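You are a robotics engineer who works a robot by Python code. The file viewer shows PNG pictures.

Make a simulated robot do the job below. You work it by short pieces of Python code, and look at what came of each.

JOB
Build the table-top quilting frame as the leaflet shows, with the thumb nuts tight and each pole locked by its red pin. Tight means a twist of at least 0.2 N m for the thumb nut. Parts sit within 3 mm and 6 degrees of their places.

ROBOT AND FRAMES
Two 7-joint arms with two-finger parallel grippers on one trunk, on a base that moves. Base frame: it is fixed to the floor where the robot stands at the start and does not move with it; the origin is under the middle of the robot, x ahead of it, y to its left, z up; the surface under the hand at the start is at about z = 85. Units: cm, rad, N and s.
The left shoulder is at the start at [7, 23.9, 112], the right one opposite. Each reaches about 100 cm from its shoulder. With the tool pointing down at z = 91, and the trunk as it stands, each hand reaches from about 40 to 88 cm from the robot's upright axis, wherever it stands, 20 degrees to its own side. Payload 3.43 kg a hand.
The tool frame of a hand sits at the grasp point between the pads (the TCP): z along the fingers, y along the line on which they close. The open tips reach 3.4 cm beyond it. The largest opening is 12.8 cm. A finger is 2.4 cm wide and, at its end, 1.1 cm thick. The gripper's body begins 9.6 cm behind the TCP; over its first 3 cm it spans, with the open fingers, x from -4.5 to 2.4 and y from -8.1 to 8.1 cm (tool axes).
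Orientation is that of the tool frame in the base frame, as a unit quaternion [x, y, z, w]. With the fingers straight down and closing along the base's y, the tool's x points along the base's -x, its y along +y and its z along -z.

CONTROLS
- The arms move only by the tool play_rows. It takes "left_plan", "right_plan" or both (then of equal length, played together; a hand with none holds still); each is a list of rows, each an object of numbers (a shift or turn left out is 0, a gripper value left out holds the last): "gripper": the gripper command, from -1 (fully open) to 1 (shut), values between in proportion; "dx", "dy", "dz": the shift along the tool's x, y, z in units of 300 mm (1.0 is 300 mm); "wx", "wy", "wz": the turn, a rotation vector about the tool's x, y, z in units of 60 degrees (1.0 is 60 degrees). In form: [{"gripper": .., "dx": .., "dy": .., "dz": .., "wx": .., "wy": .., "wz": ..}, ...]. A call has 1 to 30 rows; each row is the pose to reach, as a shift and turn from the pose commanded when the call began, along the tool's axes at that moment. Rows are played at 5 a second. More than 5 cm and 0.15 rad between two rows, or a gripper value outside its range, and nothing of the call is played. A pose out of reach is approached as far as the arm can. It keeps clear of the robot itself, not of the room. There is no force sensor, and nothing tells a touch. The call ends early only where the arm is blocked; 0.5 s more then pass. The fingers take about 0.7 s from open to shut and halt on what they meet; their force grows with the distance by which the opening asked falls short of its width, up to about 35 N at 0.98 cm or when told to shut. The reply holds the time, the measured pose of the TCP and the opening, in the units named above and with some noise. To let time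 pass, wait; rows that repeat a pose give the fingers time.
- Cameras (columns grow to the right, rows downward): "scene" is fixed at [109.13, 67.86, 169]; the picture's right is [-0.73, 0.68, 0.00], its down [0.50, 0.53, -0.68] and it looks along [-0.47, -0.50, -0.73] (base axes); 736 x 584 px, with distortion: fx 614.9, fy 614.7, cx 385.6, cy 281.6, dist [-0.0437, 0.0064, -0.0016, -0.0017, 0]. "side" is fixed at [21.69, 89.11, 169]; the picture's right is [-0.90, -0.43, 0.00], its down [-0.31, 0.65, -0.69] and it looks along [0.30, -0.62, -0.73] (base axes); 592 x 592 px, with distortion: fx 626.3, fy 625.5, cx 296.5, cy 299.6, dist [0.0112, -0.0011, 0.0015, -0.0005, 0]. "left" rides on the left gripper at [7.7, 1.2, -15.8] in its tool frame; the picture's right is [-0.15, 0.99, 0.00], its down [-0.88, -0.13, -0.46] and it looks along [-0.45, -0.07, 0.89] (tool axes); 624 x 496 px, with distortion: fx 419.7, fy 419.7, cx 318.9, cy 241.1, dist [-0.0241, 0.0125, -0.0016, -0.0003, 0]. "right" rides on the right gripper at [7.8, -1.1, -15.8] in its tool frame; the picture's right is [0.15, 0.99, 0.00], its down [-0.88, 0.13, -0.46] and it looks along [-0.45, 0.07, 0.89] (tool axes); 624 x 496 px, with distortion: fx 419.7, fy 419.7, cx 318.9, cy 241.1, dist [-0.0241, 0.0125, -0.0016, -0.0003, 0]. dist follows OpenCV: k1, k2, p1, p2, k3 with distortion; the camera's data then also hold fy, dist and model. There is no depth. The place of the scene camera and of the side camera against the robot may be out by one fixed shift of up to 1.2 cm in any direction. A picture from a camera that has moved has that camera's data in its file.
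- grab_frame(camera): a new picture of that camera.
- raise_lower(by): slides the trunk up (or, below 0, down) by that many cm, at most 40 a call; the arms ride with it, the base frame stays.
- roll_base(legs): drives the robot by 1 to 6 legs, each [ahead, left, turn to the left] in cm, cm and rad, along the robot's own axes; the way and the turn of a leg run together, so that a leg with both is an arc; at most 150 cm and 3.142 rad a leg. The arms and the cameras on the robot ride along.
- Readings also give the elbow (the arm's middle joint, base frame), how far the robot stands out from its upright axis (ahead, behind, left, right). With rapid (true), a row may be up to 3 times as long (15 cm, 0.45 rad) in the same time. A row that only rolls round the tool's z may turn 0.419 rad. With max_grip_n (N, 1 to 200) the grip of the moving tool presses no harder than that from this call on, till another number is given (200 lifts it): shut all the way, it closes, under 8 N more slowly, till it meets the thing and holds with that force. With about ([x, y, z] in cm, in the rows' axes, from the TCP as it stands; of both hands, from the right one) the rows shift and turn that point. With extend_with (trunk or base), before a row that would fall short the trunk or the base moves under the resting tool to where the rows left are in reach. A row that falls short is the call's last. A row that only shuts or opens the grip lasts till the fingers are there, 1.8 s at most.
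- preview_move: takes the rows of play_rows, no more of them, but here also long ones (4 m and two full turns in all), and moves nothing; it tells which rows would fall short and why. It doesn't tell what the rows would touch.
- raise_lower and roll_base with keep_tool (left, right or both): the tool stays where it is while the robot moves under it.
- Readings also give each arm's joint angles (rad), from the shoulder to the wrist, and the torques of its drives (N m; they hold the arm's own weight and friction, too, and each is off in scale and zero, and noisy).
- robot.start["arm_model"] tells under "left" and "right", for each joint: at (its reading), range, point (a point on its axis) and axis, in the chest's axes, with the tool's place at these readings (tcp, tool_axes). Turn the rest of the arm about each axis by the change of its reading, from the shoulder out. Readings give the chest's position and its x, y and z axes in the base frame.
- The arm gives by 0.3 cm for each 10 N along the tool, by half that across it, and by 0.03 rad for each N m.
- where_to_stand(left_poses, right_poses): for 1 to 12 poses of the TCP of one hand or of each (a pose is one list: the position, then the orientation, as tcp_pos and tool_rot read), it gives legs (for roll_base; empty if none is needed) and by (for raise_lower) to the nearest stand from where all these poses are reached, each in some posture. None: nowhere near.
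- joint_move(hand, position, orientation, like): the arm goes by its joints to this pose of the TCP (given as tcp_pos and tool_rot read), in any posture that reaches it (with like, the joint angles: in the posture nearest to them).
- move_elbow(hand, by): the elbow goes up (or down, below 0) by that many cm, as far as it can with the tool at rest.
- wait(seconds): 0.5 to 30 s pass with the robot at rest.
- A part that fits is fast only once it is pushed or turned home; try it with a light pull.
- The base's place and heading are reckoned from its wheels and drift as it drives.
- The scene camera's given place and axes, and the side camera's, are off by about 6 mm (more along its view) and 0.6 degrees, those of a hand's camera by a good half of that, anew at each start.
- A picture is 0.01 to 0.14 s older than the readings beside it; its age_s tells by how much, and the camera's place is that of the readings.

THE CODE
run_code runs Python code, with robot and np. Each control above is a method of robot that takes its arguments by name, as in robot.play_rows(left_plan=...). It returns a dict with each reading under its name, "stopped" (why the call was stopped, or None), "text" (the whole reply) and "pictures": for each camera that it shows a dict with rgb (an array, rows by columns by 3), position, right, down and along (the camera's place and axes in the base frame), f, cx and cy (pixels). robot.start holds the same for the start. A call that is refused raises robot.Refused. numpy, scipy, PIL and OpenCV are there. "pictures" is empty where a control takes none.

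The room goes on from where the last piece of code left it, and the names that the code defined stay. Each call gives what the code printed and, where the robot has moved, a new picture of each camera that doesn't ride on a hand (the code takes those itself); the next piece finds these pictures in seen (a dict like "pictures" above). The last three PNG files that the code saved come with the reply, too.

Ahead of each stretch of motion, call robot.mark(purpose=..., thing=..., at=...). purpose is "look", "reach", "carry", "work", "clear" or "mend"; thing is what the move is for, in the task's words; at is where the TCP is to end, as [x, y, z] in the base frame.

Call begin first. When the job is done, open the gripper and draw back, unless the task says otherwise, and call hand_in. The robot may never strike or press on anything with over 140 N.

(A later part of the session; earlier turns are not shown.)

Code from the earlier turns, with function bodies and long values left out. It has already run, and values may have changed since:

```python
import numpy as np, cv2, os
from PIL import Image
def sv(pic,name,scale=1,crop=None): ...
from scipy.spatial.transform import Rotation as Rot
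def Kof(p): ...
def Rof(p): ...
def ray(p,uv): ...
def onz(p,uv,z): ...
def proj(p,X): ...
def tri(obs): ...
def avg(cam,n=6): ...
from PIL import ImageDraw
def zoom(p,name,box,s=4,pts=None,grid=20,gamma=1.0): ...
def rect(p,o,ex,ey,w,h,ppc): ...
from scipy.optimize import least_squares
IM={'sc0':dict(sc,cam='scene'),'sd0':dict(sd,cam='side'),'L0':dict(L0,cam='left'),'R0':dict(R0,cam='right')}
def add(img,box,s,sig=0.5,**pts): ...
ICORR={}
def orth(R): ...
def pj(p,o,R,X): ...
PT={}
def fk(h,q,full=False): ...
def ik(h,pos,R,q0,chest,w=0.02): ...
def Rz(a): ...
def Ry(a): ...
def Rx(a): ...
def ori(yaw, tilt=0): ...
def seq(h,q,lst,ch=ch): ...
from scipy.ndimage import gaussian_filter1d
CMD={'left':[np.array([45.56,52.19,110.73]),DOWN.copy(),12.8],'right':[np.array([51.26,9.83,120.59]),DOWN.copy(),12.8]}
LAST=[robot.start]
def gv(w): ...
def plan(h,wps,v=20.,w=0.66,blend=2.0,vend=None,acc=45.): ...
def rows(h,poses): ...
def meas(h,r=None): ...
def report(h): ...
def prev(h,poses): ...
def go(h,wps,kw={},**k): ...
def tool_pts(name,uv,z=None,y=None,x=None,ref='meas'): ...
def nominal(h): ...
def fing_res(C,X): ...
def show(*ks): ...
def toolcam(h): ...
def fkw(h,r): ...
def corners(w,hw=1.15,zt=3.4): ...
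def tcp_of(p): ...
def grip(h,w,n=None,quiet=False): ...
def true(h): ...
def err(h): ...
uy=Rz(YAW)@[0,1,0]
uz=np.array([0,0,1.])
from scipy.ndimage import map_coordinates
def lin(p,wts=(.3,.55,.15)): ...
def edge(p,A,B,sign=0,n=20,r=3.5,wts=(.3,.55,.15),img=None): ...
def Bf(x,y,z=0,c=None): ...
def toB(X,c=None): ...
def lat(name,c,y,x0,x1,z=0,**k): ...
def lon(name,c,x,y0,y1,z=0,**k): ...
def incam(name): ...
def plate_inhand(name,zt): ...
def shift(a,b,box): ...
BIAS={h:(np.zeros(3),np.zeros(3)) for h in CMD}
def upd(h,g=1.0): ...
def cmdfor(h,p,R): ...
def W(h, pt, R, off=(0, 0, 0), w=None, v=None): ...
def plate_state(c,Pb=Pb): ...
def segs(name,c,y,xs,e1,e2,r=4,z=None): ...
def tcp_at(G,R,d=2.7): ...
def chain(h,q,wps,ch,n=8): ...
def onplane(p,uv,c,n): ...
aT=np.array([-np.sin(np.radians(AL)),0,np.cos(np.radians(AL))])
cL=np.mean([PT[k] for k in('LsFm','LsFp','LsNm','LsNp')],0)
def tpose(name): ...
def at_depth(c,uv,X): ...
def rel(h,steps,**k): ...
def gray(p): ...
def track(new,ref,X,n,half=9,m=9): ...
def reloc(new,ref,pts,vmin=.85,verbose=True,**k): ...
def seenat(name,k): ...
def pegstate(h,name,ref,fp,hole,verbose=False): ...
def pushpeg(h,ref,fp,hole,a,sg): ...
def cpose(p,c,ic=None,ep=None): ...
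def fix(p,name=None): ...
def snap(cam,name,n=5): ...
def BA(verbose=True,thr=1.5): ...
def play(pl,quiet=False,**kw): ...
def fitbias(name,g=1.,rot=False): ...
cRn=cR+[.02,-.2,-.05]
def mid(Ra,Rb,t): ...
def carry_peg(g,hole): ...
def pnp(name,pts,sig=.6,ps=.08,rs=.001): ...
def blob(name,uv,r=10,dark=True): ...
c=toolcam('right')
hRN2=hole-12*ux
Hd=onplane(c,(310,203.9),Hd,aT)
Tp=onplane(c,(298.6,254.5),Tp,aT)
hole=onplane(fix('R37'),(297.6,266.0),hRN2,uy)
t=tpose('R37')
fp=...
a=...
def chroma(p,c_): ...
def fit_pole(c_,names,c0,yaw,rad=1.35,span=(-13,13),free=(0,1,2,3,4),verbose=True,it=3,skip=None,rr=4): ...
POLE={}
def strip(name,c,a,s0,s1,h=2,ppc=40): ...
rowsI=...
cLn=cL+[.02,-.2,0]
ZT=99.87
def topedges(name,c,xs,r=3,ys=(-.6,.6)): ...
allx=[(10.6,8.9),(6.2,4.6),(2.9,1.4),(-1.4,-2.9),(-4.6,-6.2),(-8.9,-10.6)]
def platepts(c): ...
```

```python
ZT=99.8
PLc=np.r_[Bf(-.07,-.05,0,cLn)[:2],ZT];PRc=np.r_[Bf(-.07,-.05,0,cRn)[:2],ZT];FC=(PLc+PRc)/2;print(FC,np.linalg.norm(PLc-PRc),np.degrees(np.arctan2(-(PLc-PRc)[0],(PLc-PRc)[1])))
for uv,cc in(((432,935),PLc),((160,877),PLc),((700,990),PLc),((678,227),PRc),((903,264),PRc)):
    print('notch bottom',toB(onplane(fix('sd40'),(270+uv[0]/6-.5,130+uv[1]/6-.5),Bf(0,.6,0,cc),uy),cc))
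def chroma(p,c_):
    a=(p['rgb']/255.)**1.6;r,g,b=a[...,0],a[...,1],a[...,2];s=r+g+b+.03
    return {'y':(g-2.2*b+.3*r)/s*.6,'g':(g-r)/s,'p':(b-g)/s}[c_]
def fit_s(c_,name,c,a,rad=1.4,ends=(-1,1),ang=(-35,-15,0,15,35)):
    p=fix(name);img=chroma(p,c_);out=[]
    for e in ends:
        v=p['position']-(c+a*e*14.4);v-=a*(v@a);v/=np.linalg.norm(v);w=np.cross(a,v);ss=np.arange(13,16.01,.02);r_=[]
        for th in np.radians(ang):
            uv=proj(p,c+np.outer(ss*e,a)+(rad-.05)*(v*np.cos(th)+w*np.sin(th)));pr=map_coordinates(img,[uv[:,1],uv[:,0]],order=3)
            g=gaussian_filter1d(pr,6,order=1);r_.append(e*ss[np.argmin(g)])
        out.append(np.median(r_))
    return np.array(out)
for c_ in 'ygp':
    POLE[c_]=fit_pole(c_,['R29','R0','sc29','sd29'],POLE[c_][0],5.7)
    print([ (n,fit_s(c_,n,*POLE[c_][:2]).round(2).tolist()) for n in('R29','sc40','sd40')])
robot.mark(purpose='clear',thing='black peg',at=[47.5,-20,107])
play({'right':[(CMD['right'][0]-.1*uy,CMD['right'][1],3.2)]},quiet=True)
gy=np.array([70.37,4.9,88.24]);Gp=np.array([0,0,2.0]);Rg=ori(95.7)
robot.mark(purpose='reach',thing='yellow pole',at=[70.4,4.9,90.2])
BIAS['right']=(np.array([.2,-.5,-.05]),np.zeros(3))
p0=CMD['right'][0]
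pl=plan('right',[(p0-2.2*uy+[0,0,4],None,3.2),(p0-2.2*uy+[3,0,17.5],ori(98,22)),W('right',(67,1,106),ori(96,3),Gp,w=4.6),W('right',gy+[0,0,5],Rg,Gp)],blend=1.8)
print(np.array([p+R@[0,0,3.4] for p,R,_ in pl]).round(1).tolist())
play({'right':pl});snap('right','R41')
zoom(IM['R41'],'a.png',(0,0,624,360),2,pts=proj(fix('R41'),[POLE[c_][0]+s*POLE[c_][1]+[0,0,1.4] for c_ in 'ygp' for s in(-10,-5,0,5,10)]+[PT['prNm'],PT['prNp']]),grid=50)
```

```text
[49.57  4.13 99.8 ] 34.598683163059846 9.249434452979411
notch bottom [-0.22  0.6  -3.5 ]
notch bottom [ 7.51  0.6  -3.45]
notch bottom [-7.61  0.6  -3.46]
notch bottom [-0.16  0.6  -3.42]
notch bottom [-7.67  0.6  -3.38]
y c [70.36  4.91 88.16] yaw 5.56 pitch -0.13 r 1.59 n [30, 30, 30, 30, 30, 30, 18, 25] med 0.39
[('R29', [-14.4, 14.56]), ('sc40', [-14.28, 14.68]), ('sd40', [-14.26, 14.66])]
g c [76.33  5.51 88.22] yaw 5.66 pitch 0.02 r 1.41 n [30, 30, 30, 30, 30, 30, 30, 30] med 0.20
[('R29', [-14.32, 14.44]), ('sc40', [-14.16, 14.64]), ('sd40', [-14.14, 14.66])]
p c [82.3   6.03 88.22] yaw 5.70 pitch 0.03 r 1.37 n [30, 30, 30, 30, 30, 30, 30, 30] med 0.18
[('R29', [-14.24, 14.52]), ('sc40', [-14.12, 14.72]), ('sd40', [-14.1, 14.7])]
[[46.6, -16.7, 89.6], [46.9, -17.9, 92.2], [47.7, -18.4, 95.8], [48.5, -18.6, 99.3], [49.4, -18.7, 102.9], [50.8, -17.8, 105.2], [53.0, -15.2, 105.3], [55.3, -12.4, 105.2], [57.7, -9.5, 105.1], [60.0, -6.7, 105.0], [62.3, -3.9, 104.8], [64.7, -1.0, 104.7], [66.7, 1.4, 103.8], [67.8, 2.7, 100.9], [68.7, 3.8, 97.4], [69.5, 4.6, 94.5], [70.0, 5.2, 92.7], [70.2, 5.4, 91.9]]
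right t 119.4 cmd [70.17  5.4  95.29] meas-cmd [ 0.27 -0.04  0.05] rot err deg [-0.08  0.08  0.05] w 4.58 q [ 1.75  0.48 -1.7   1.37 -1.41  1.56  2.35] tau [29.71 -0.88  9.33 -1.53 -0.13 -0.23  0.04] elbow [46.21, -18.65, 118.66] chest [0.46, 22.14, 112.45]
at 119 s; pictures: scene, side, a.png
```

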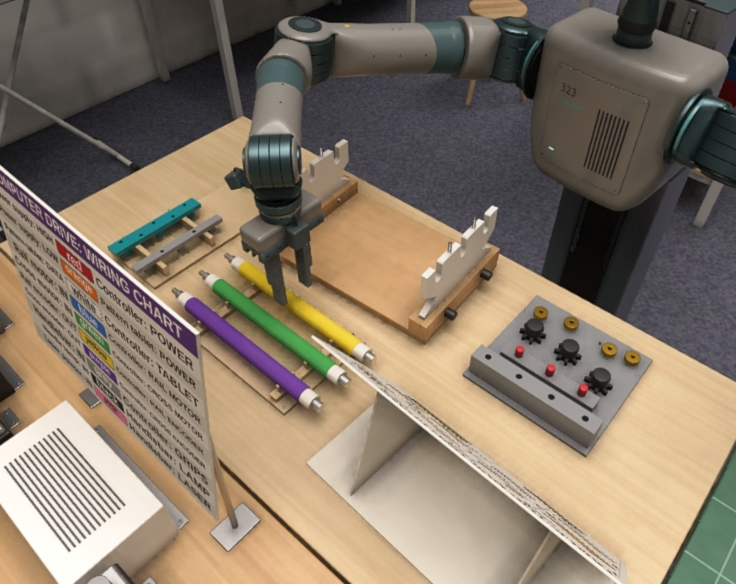

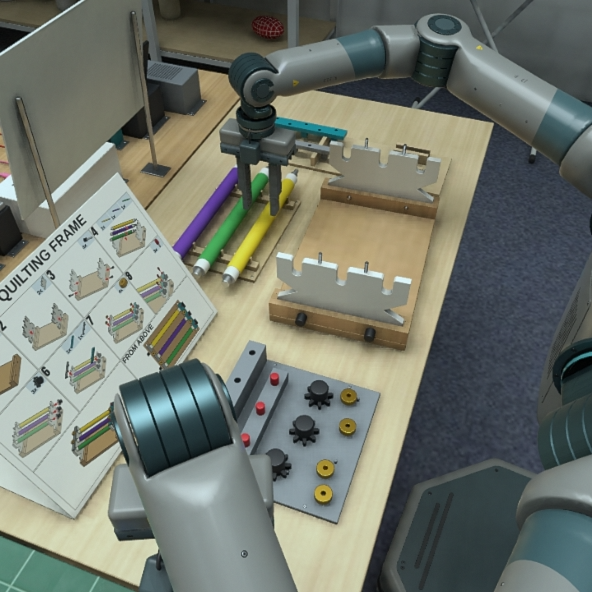

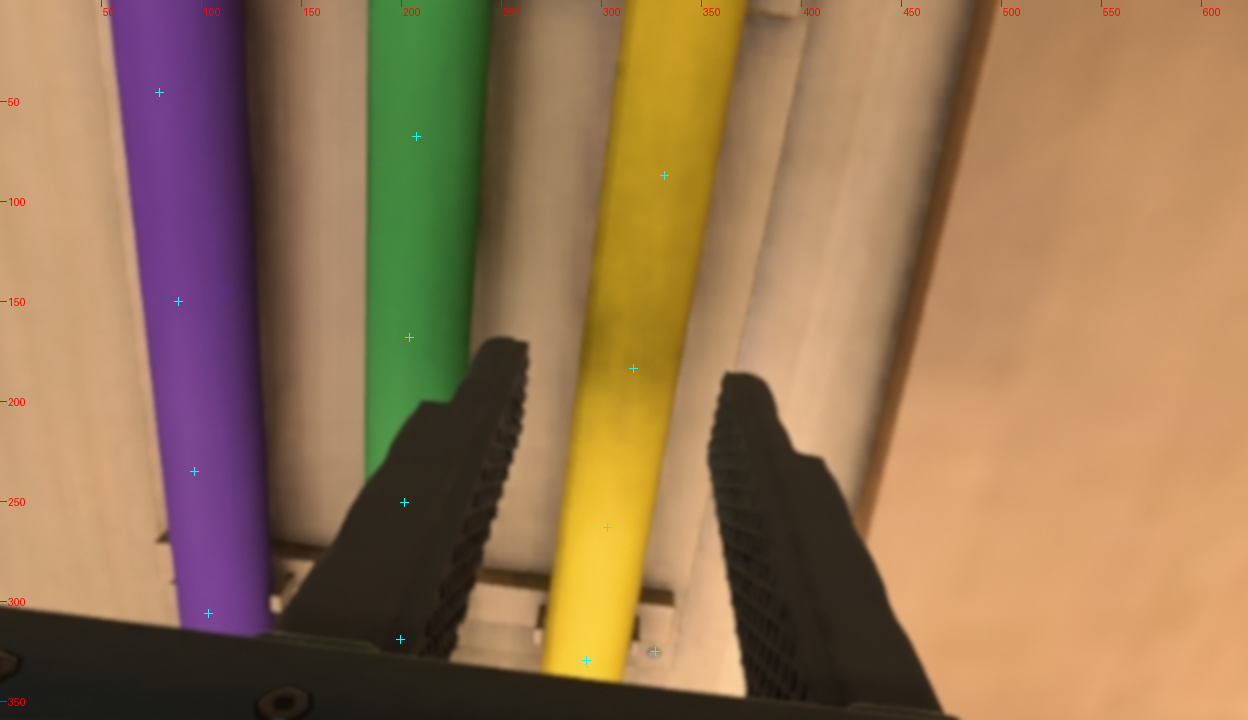

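```python
pnp('R41',[(PT['prNp'],(326.5,325.8))]);fitbias('R41')
print(fit_pole('g',['R41'],POLE['g'][0],5.68,1.4,span=(-7,1),free=(0,2))[0]-POLE['g'][0])
go('right',[W('right',gy,Rg,Gp,w=4.2,v=10)])
grip('right',0);snap('right','R42');t=tpose('R42');print('pole centre in tool',(gy-t[0])@t[1])
robot.mark(purpose='carry',thing='yellow pole',at=list(map(float,Bf(7.5,0,-.7,FC))))
def pole_ori(tl): return ori(9.25+90,-tl)     # tl>0: left end lower
print('left end dir',pole_ori(3)@[-1,0,0])
def pole_hover(x,Rz_,dy=-.2):
    p0=CMD['right'][0]
    return plan('right',[(p0+[0,0,6],None,0,10),(np.r_[p0[:2]+[-2,0],107.5],mid(CMD['right'][1],pole_ori(1),.4)),W('right',Bf(x,dy,5.3,FC),pole_ori(2.5),Gp),W('right',Bf(x,dy,2.7,FC),pole_ori(2.5),Gp,v=6)],blend=1.3)
pl=pole_hover(7.5,None);print(np.array([p+R@Gp for p,R,_ in pl]).round(1).tolist())
play({'right':pl})
def pole_state(c_,tag,x):
    for cam,n in(('scene','sc'),('side','sd'),('right','R')):snap(cam,n+tag,6)
    t=tpose('R'+tag);c=t[0]+t[1]@Gp;a=t[1]@[-1,0,0];a=a*np.sign(a[1])
    print('by hand pose: centre',toB(c,FC),'left',toB(c+16.6*a,FC),'right',toB(c-16.6*a,FC))
    c,a,r=fit_pole(c_,['sc'+tag,'sd'+tag],c,9.25,1.45,verbose=True);s=[fit_s(c_,n+tag,c,a) for n in('sc','sd')];print(np.round(s,2).tolist())
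    c=c+a*np.mean(s)
    print('by fixed cameras: centre',toB(c,FC),'left',toB(c+16.6*a,FC),'right',toB(c-16.6*a,FC))
    zoom(IM['sc'+tag],'a.png',(250,125,510,300),4.5);zoom(IM['sd'+tag],'b.png',(260,115,450,300),5)
    return c,a
c,a=pole_state('y','43',7.5)
```

```text
pnp R41 [ 0.04 -0.03  0.01] [ 0.01  0.01 -0.  ] [[0.2, -0.1]]
R41 fit-cmd [ 0.45 -0.48  0.15] [-0.19  0.03  0.1 ]
g c [76.34  5.51 88.22] yaw 5.70 pitch 0.00 r 1.40 n [30, 30] med 0.13
[0.01 0.   0.  ]
right t 120.7 cmd [69.92  5.38 90.09] meas-cmd [ 0.19 -0.08 -0.03] rot err deg [-0.08 -0.08  0.  ] w 4.27 q [ 1.68  0.49 -1.72  1.4  -1.46  1.49  2.37] tau [29.53 -0.61  9.74 -1.79  0.03 -0.02 -0.07] elbow [46.32, -19.28, 116.22] chest [0.46, 22.13, 112.45]
right t 121.2 cmd [69.92  5.38 90.09] meas-cmd [ 0.23 -0.06 -0.05] rot err deg [-0.01  0.16  0.09] w 2.69 q [ 1.68  0.49 -1.72  1.4  -1.46  1.49  2.37] tau [29.87 -0.69  9.95 -2.25 -0.05 -0.23 -0.08] elbow [46.24, -18.87, 116.42] chest [0.46, 22.13, 112.45]
pole centre in tool [0.11 0.04 1.9 ]
left end dir [-0.16  0.99 -0.05]
[[69.9, 5.4, 89.5], [69.9, 5.4, 91.4], [69.9, 5.4, 93.3], [69.7, 5.4, 95.5], [69.1, 5.4, 99.0], [68.4, 5.4, 102.8], [66.7, 5.4, 105.3], [63.0, 5.5, 105.3], [59.5, 5.6, 105.1], [57.5, 5.6, 104.7], [56.8, 5.6, 104.1], [56.6, 5.6, 103.1], [56.6, 5.6, 102.4]]
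right t 124.3 cmd [ 56.54   5.72 104.35] meas-cmd [ 0.28 -0.19 -0.2 ] rot err deg [0.13 0.13 0.03] w 2.69 q [ 1.93  0.62 -1.65  1.84 -1.28  1.66  2.62] tau [25.44 -1.58 10.   -3.21 -0.14 -0.14  0.02] elbow [41.69, -24.1, 125.05] chest [0.41, 22.15, 112.61]
by hand pose: centre [ 7.51 -0.16  2.52] left [ 7.5  16.42  1.84] right [  7.51 -16.75   3.2 ]
y c [ 56.99   5.18 102.45] yaw 9.35 pitch -2.16 r 1.49 n [27, 27, 20, 30] med 0.18
[[-14.2, 14.72], [-13.26, 14.84]]
by fixed cameras: centre [7.49 0.36 2.63] left [ 7.49 16.95  2.01] right [  7.49 -16.23   3.26]
at 124 s; pictures: scene, side, a.png, b.png
```

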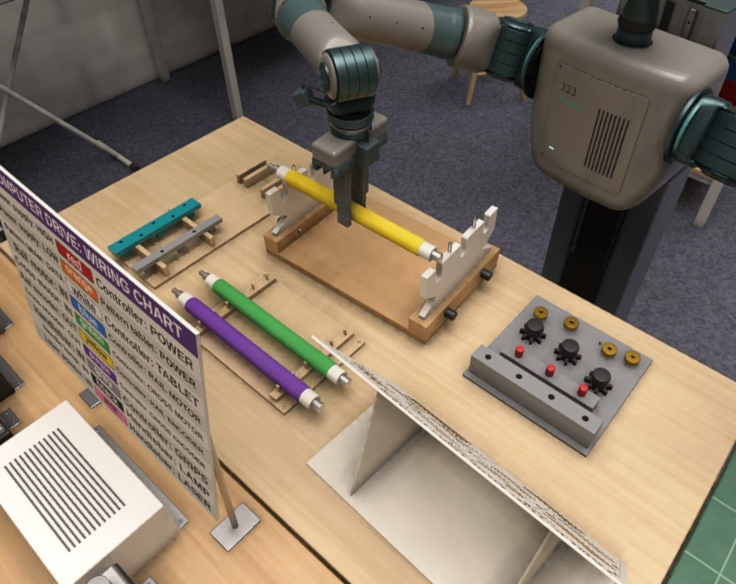

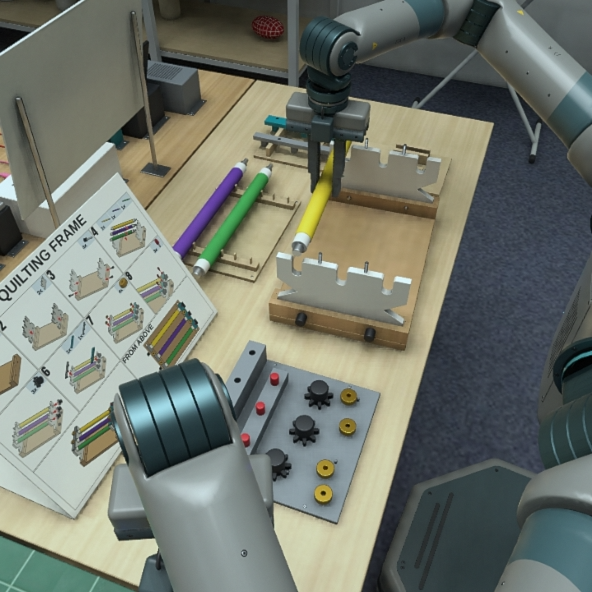

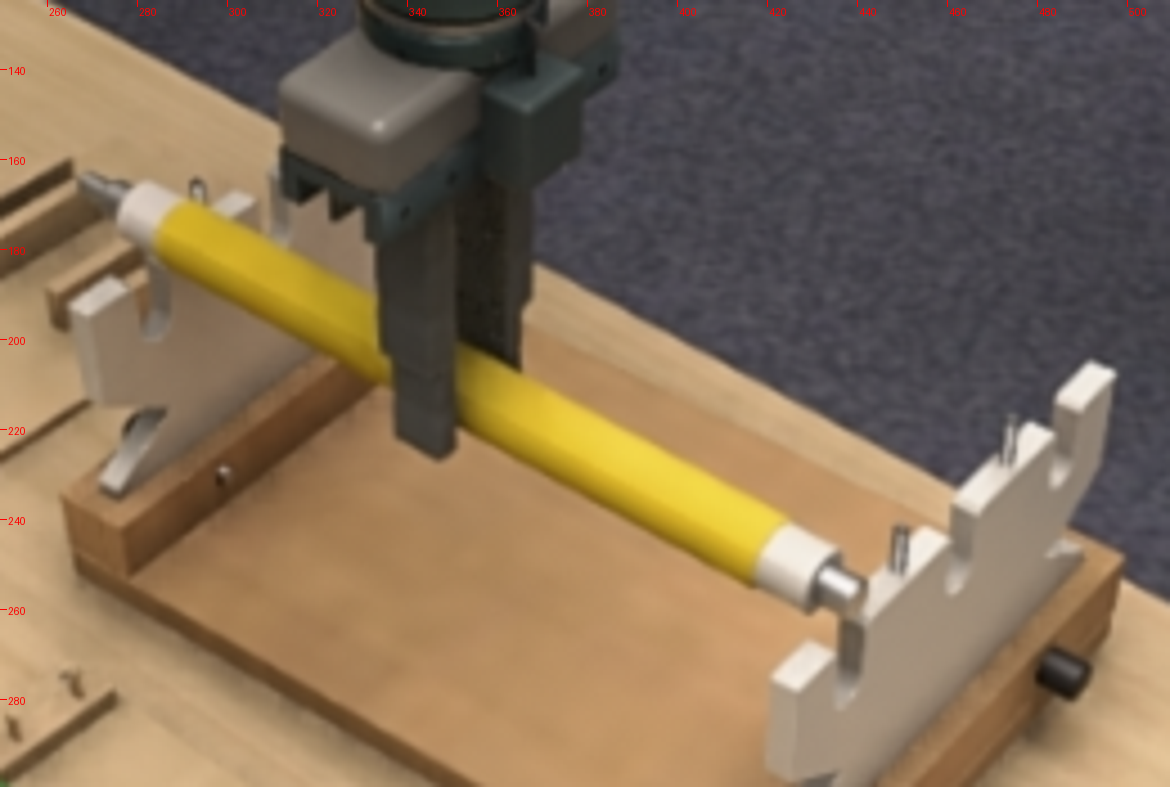

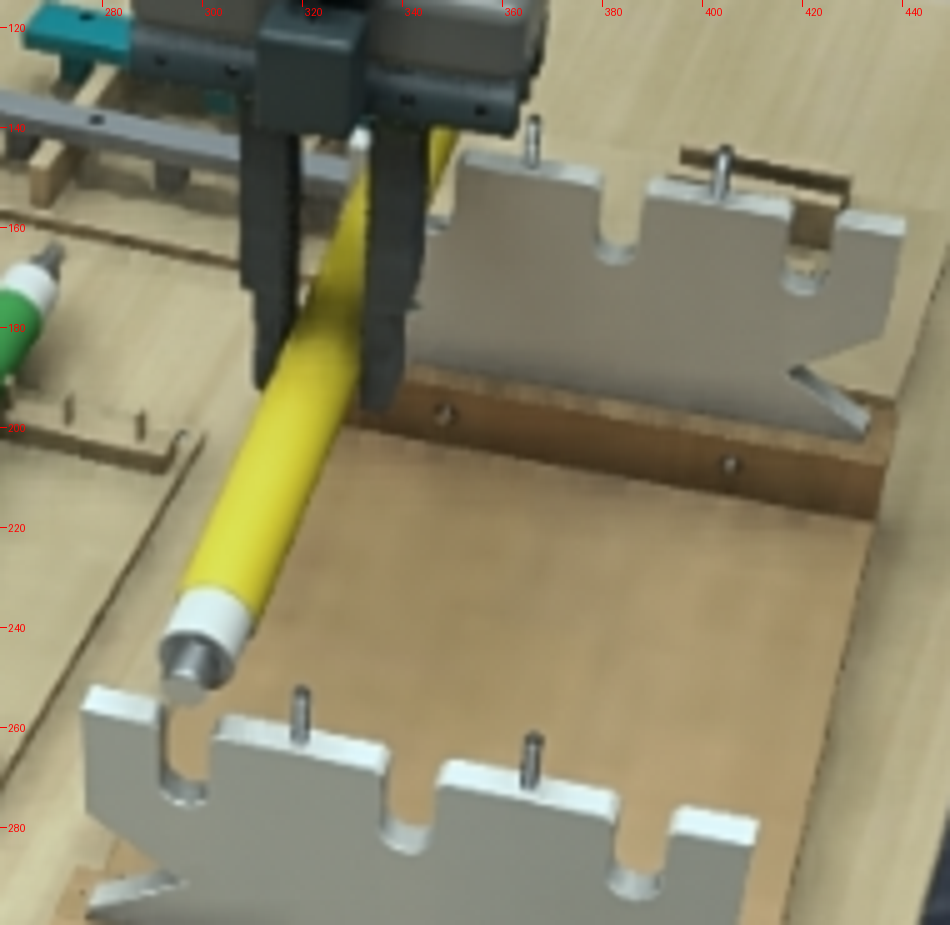

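```python
def pole_in(x,dy,dx=0,z0=2.7,y0=-.2):
    go('right',[W('right',Bf(x+dx,y0,1.4,FC),pole_ori(2.5),Gp,v=4),W('right',Bf(x+dx,y0+dy,1.15,FC),pole_ori(2.3),Gp,v=1.5),W('right',Bf(x+dx,y0+dy,0.3,FC),pole_ori(0),Gp,v=3)],blend=0)
    r=LAST[0];e=meas('right')[0]-CMD['right'][0];w=Rot.from_matrix(meas('right')[1]@CMD['right'][1].T).as_rotvec()
    if abs(np.degrees(w[0]))>.8 or e[2]>.2:print('caught?');return False
    go('right',[W('right',Bf(x+dx,y0+dy,-2.0,FC),pole_ori(0),Gp,v=6),W('right',Bf(x+dx,y0+dy,-2.62,FC),pole_ori(0),Gp,v=2.5)],blend=0);return True
pole_in(7.5,.18)
c,a=pole_state('y','44',7.5)
```

```text
right t 125.8 cmd [ 56.52   5.81 101.95] meas-cmd [ 0.4  -0.1  -0.12] rot err deg [-0.24 -0.1   0.03] w 2.69 q [ 1.89  0.64 -1.65  1.86 -1.3   1.61  2.62] tau [25.49 -1.61 10.39 -3.32  0.09 -0.19 -0.09] elbow [41.64, -24.89, 123.35] chest [0.41, 22.15, 112.61]
right t 127.0 cmd [56.52  5.81 99.03] meas-cmd [ 0.28 -0.07  0.17] rot err deg [-0.07 -0.09 -0.06] w 2.69 q [ 1.84  0.65 -1.67  1.88 -1.35  1.57  2.64] tau [22.92 -1.19  8.48 -1.58 -0.15 -0.24 -0.1 ] elbow [42.08, -24.97, 122.1] chest [0.4, 22.13, 112.52]
by hand pose: centre [ 7.42 -0.02 -2.43] left [ 7.43 16.58 -2.45] right [  7.42 -16.62  -2.42]
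y c [56.94  5.32 97.44] yaw 9.18 pitch 0.01 r 1.51 n [26, 27, 20, 28] med 0.18
[[-14.12, 14.84], [-13.2, 14.98]]
by fixed cameras: centre [ 7.47  0.6  -2.36] left [ 7.52 17.2  -2.36] right [  7.42 -16.    -2.36]
at 127 s; pictures: scene, side, a.png, b.png
```

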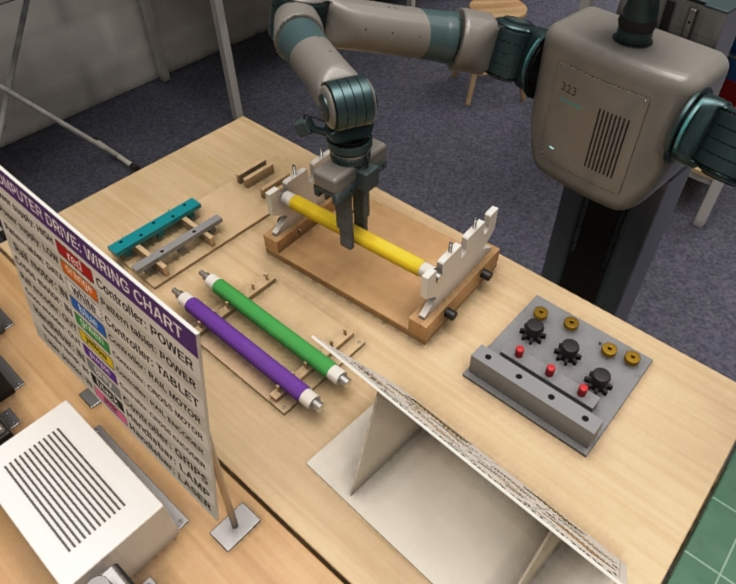

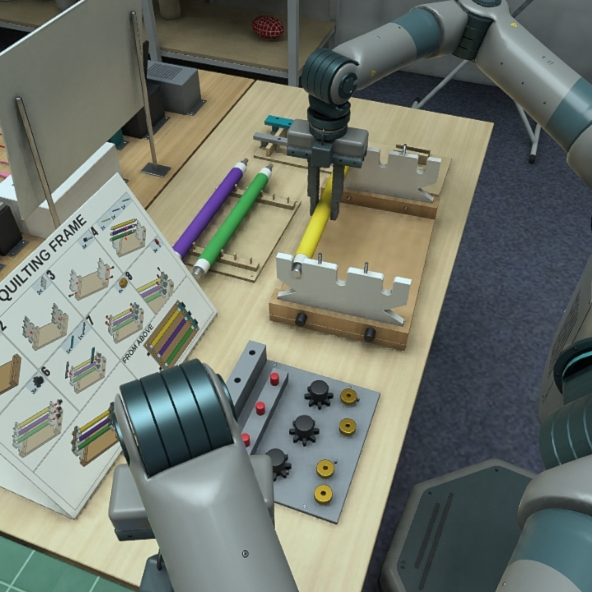

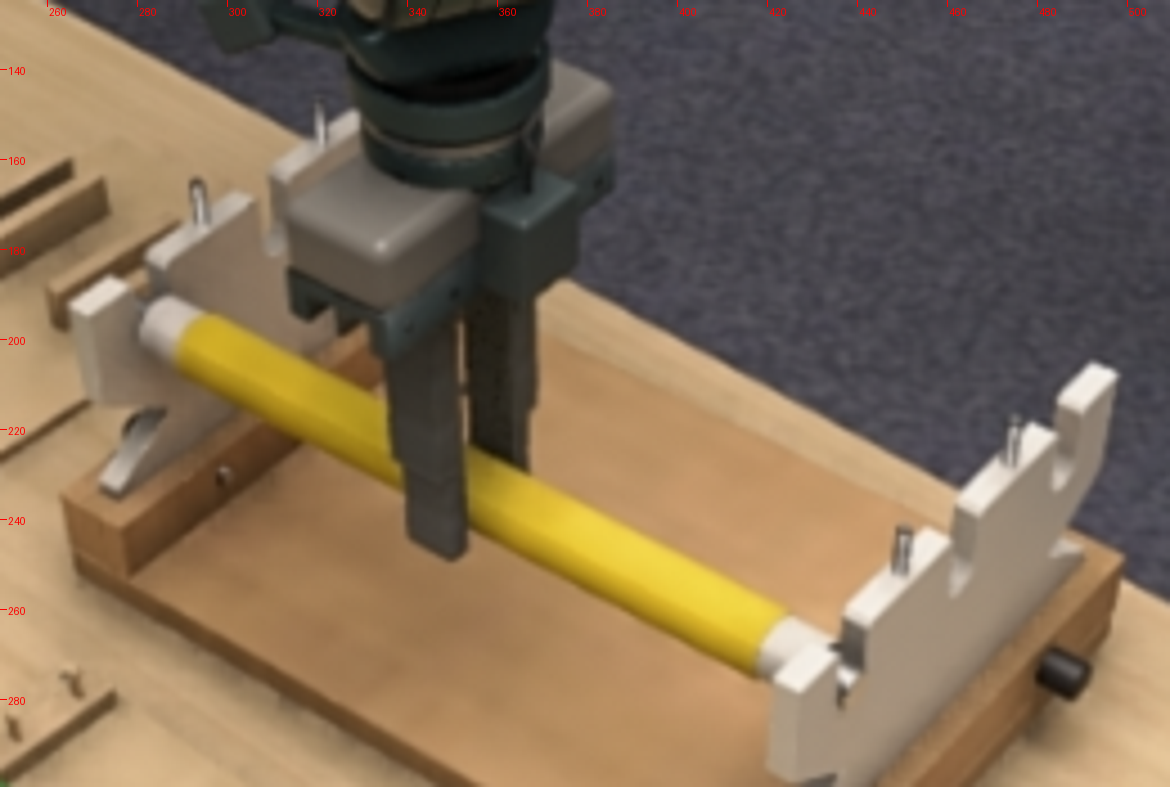

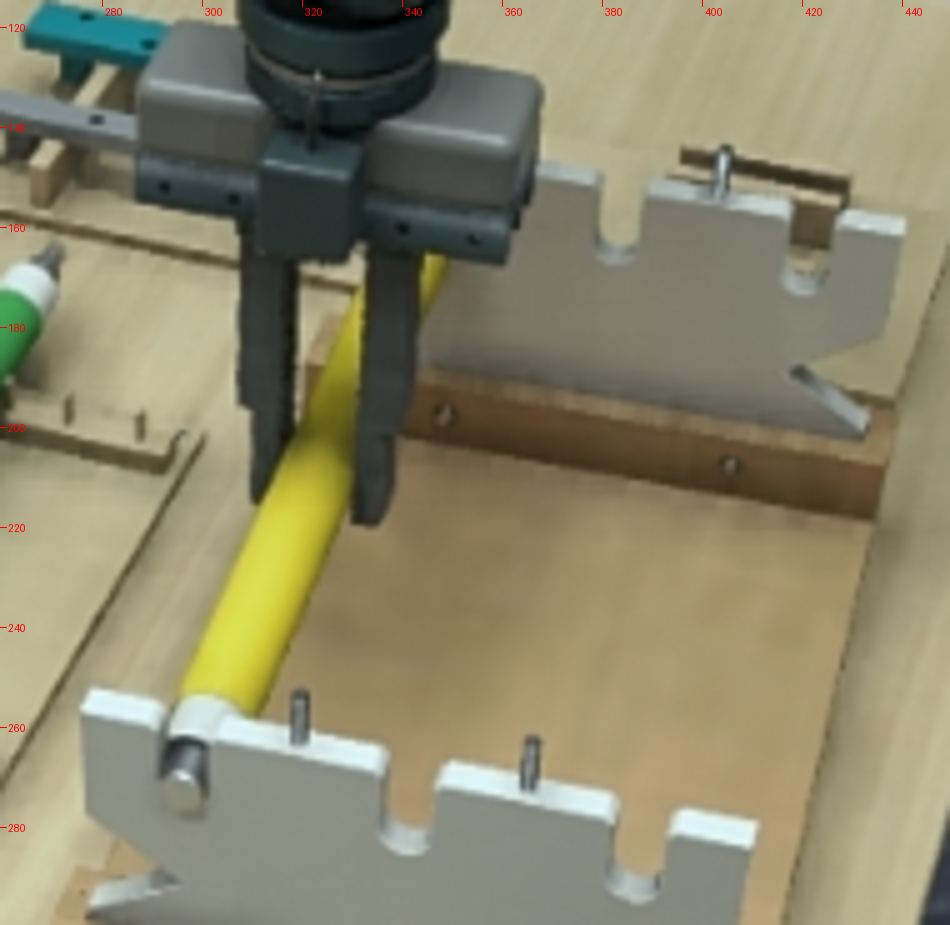

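```python
robot.mark(purpose='clear',thing='yellow pole',at=[56.5,5.8,106])
grip('right',4.4,quiet=True)
gg=np.array([76.33,5.51,88.22])
robot.mark(purpose='reach',thing='green pole',at=[76.3,5.5,90.2])
BIAS['right']=(np.array([.43,-.5,.05]),np.zeros(3))
p0=CMD['right'][0]
pl=plan('right',[(p0+[0,0,7.5],None,4.4),W('right',gg+[-5,0,15],Rg,Gp),W('right',gg+[0,0,5.5],Rg,Gp),W('right',gg,Rg,Gp,w=4.2,v=10)],blend=1.2)
print(np.array([p+R@[0,0,3.4] for p,R,_ in pl]).round(1).tolist())
play({'right':pl});snap('right','R45');snap('scene','sc45',6);snap('side','sd45',6)
c,a,r=fit_pole('y',['sc45','sd45'],Bf(7.5,0,-2.6,FC),9.25,1.45);s=[fit_s('y',n+'45',c,a) for n in('sc','sd')];print(np.round(s,2).tolist(),toB(c,FC))
print('left plate',shift('sc40','sc45',(478,204,500,226)),'right plate',shift('sc40','sc45',(330,138,352,156)))
t=tpose('R45');print('pole centre in tool',(gg-t[0])@t[1])
cc=fit_pole('g',['R45'],gg,5.68,1.4,span=(-7,-2),free=(0,))[0];print(cc-gg)
zoom(IM['sd45'],'b.png',(265,225,345,295),10);sv(IM['R45'],'a.png',1.5)
```

```text
[[56.5, 5.8, 97.1], [56.5, 5.8, 100.2], [57.7, 5.8, 102.9], [61.4, 5.9, 102.7], [65.3, 5.9, 102.3], [69.1, 6.0, 101.9], [71.9, 6.0, 99.8], [73.7, 6.0, 96.4], [75.2, 6.0, 93.5], [75.8, 6.0, 91.5], [75.9, 6.0, 89.5], [75.9, 6.0, 87.7], [75.9, 6.0, 86.8]]
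right t 130.8 cmd [75.9   6.01 90.17] meas-cmd [ 0.35 -0.22 -0.07] rot err deg [0.16 0.01 0.14] w 4.19 q [ 1.66  0.37 -1.73  1.09 -1.44  1.5   2.18] tau [31.42  0.59  8.26 -1.31 -0.05 -0.16  0.03] elbow [48.21, -14.01, 115.9] chest [0.38, 22.07, 112.55]
y c [56.92  5.34 97.44] yaw 9.11 pitch -0.03 r 1.52 n [30, 30, 30, 30] med 0.19
[[-14.14, 14.8], [-14.06, 14.92]] [ 7.45  0.   -2.36]
left plate (array([0.38, 0.25]), 0.998) right plate (array([0.25, 0.12]), 0.95)
pole centre in tool [ 0.09 -0.01  1.93]
g c [76.35  5.51 88.22] yaw 5.68 pitch 0.00 r 1.40 n [30, 30] med 0.12
[0.02 0.   0.  ]
at 131 s; pictures: scene, side, b.png, a.png
```

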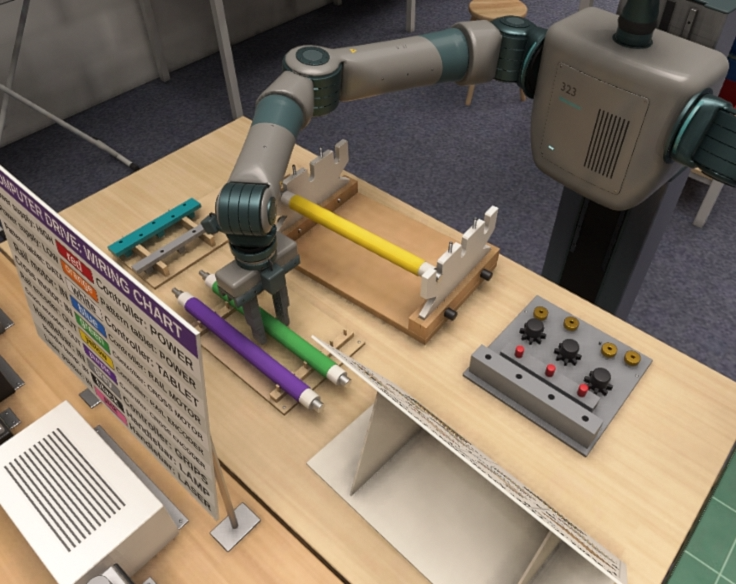

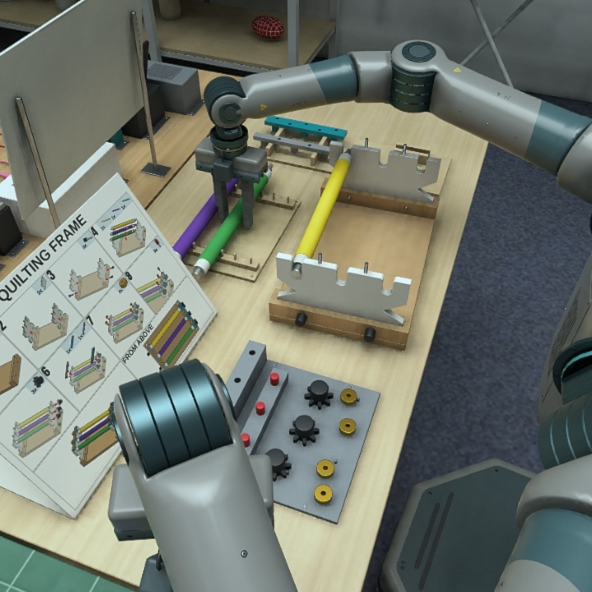

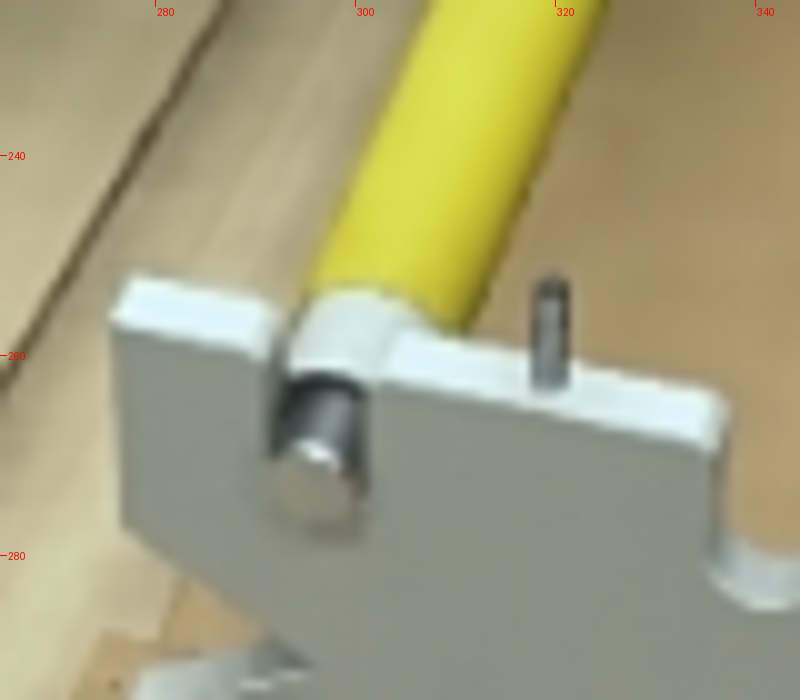

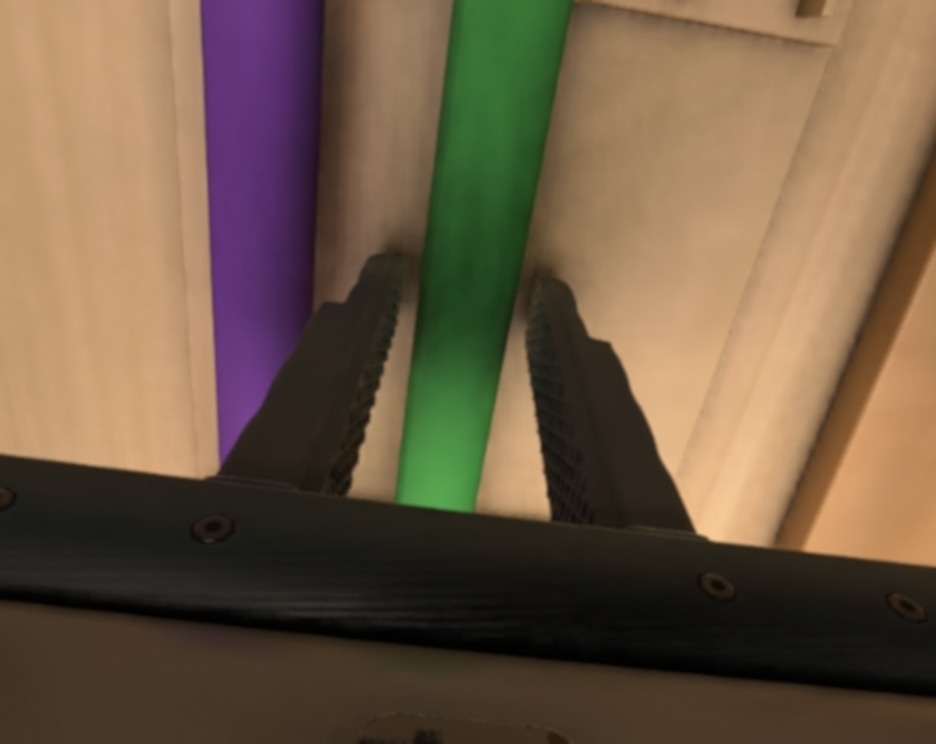

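```python
grip('right',0,quiet=True)
robot.mark(purpose='carry',thing='green pole',at=list(map(float,Bf(-7.5,0,-.4,FC))))
BIAS['right']=(np.array([.42,-.45,-.03]),np.zeros(3))
pl=pole_hover(-7.5,None);play({'right':pl})
def pole_state(c_,tag,off):
    for cam,n in(('scene','sc'),('side','sd'),('right','R')):snap(cam,n+tag,6)
    t=tpose('R'+tag);c=t[0]+t[1]@Gp;a=t[1]@[-1,0,0];a=a*np.sign(a[1])
    print('by hand pose: centre',toB(c,FC),'left',toB(c+16.6*a,FC),'right',toB(c-16.6*a,FC))
    c,a,r=fit_pole(c_,['sc'+tag,'sd'+tag],c,9.25,1.45,verbose=True);s=[fit_s(c_,n+tag,c,a) for n in('sc','sd')];print(np.round(s,2).tolist())
    c=c+a*(np.mean(s[0])-off)
    print('by fixed cameras: centre',toB(c,FC),'left',toB(c+16.6*a,FC),'right',toB(c-16.6*a,FC))
    zoom(IM['sc'+tag],'a.png',(250,115,520,300),4.3);zoom(IM['sd'+tag],'b.png',(260,115,450,310),4.5)
    return toB(c,FC)
b=pole_state('g','46',.24)
```

```text
right t 135.4 cmd [ 41.77   3.25 104.53] meas-cmd [ 0.23 -0.35  0.07] rot err deg [ 0.04  0.2  -0.08] w 2.69 q [ 2.02  0.78 -1.6   2.3  -1.14  1.62  2.93] tau [19.2  -4.51  8.08 -4.78 -0.12 -0.15  0.04] elbow [36.65, -29.66, 126.63] chest [0.32, 22.12, 112.35]
by hand pose: centre [-7.61 -0.22  2.85] left [-7.58 16.37  2.15] right [ -7.63 -16.8    3.56]
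g c [ 42.05   2.67 102.84] yaw 9.21 pitch -2.80 r 1.44 n [26, 26, 26, 28] med 0.28
[[-13.9, 14.74], [-15.78, 14.9]]
by fixed cameras: centre [-7.66 -0.04  3.03] left [-7.61 16.54  2.22] right [ -7.7  -16.62   3.84]
at 135 s; pictures: scene, side, a.png, b.png
```

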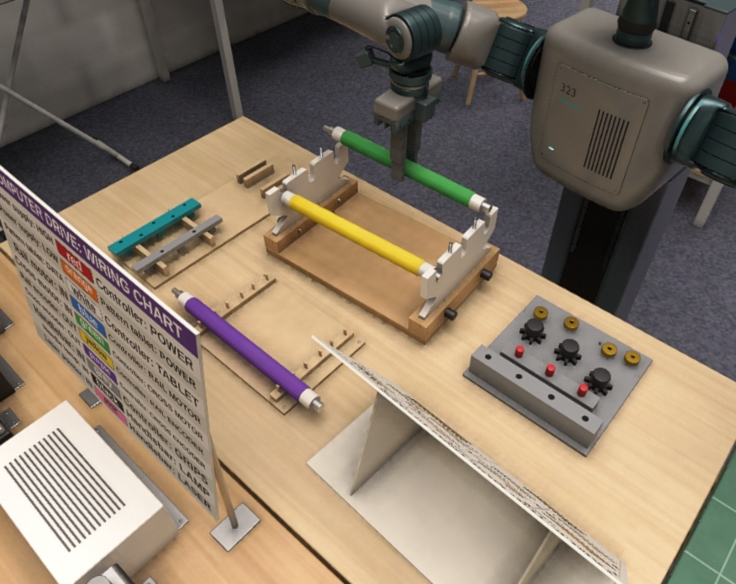

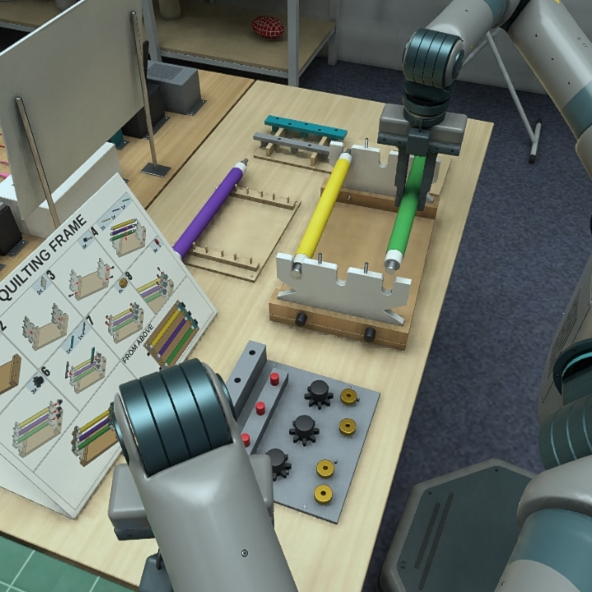

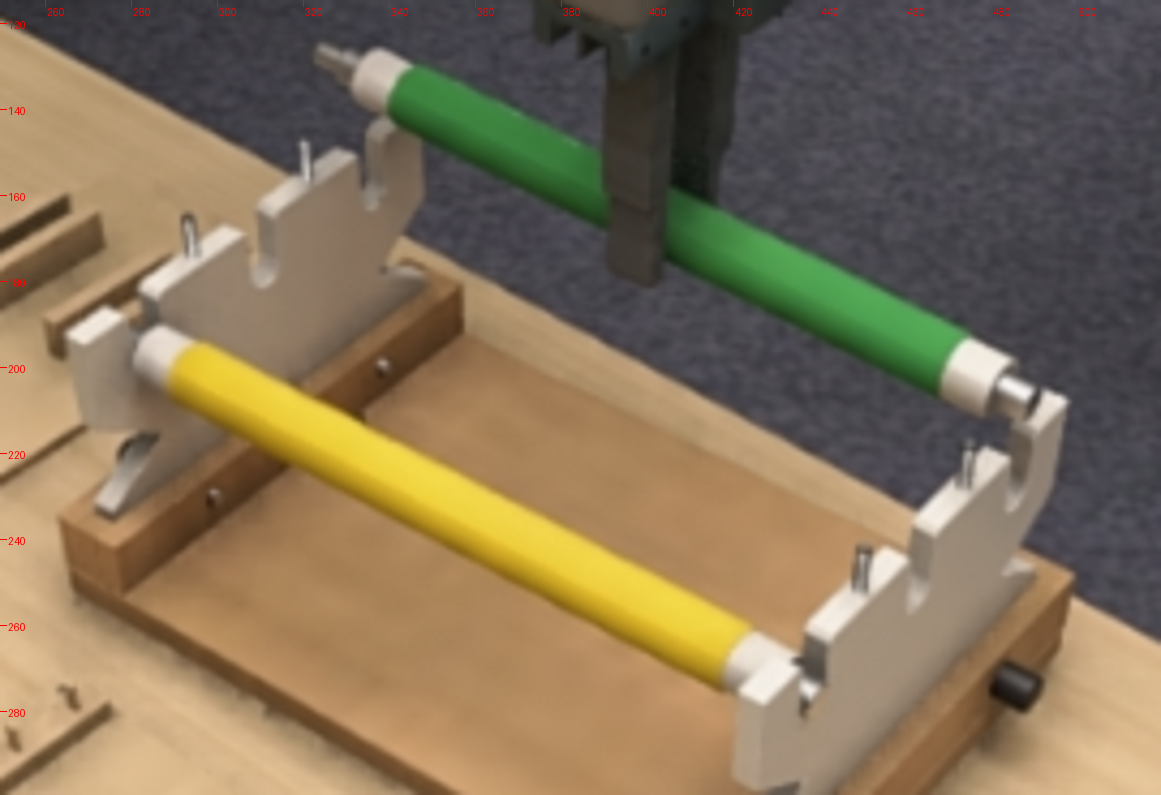

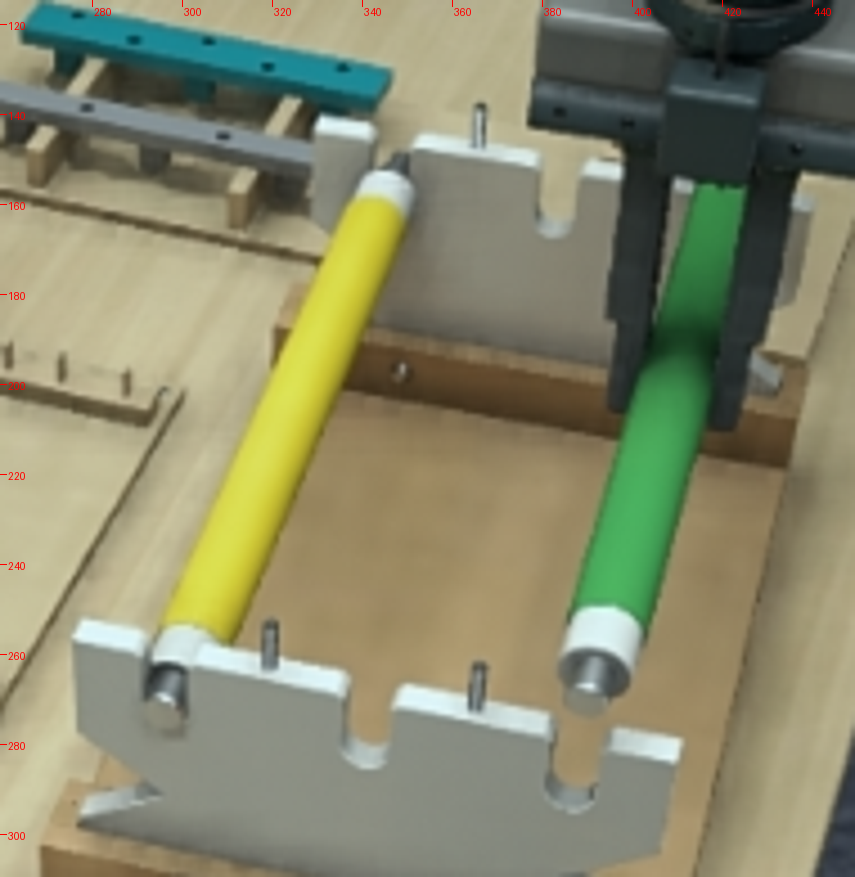

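```python
BIAS['right']=(BIAS['right'][0]+[0,0,.17],np.zeros(3))
def pole_in(x,dy,dx=0,y0=-.2,lean=np.eye(3)):
    go('right',[W('right',Bf(x+dx,y0,1.4,FC),pole_ori(2.5)@lean,Gp,v=4),W('right',Bf(x+dx,y0+dy,1.15,FC),pole_ori(2.3)@lean,Gp,v=1.5),W('right',Bf(x+dx,y0+dy,0.3,FC),pole_ori(0)@lean,Gp,v=3)],blend=0)
    e=meas('right')[0]-CMD['right'][0];w=Rot.from_matrix(meas('right')[1]@CMD['right'][1].T).as_rotvec()
    if abs(np.degrees(w[0]))>.8 or e[2]>.35:print('caught?');return False
    go('right',[W('right',Bf(x+dx,y0+dy,-1.9,FC),pole_ori(0)@lean,Gp,v=6),W('right',Bf(x+dx,y0+dy,-2.55,FC),pole_ori(0)@lean,Gp,v=2.5)],blend=0);return True
pole_in(-7.5,.13,.08)
b=pole_state('g','47',.24)
```

```text
right t 137.1 cmd [ 41.84   3.3  101.96] meas-cmd [ 0.21 -0.19  0.04] rot err deg [ 0.09 -0.07  0.08] w 2.69 q [ 1.97  0.81 -1.61  2.32 -1.2   1.57  2.92] tau [19.72 -3.19  8.66 -4.11 -0.09 -0.14 -0.1 ] elbow [36.99, -30.59, 124.63] chest [0.32, 22.11, 112.35]
right t 138.2 cmd [41.84  3.3  99.11] meas-cmd [ 0.17 -0.28  0.02] rot err deg [ 0.17 -0.15  0.08] w 2.69 q [ 1.92  0.81 -1.63  2.35 -1.27  1.54  2.94] tau [19.76 -4.54  7.73 -3.37 -0.07  0.01  0.14] elbow [37.37, -30.76, 123.21] chest [0.33, 22.13, 112.35]
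by hand pose: centre [-7.54 -0.12 -2.62] left [-7.53 16.48 -2.55] right [ -7.55 -16.72  -2.7 ]
g c [42.16  2.79 97.47] yaw 9.36 pitch -0.36 r 1.42 n [26, 26, 28, 28] med 0.34
[[-13.82, 14.72], [-15.78, 14.88]]
by fixed cameras: centre [-7.53  0.09 -2.33] left [-7.53 16.69 -2.43] right [ -7.53 -16.51  -2.22]
at 138 s; pictures: scene, side, a.png, b.png
```

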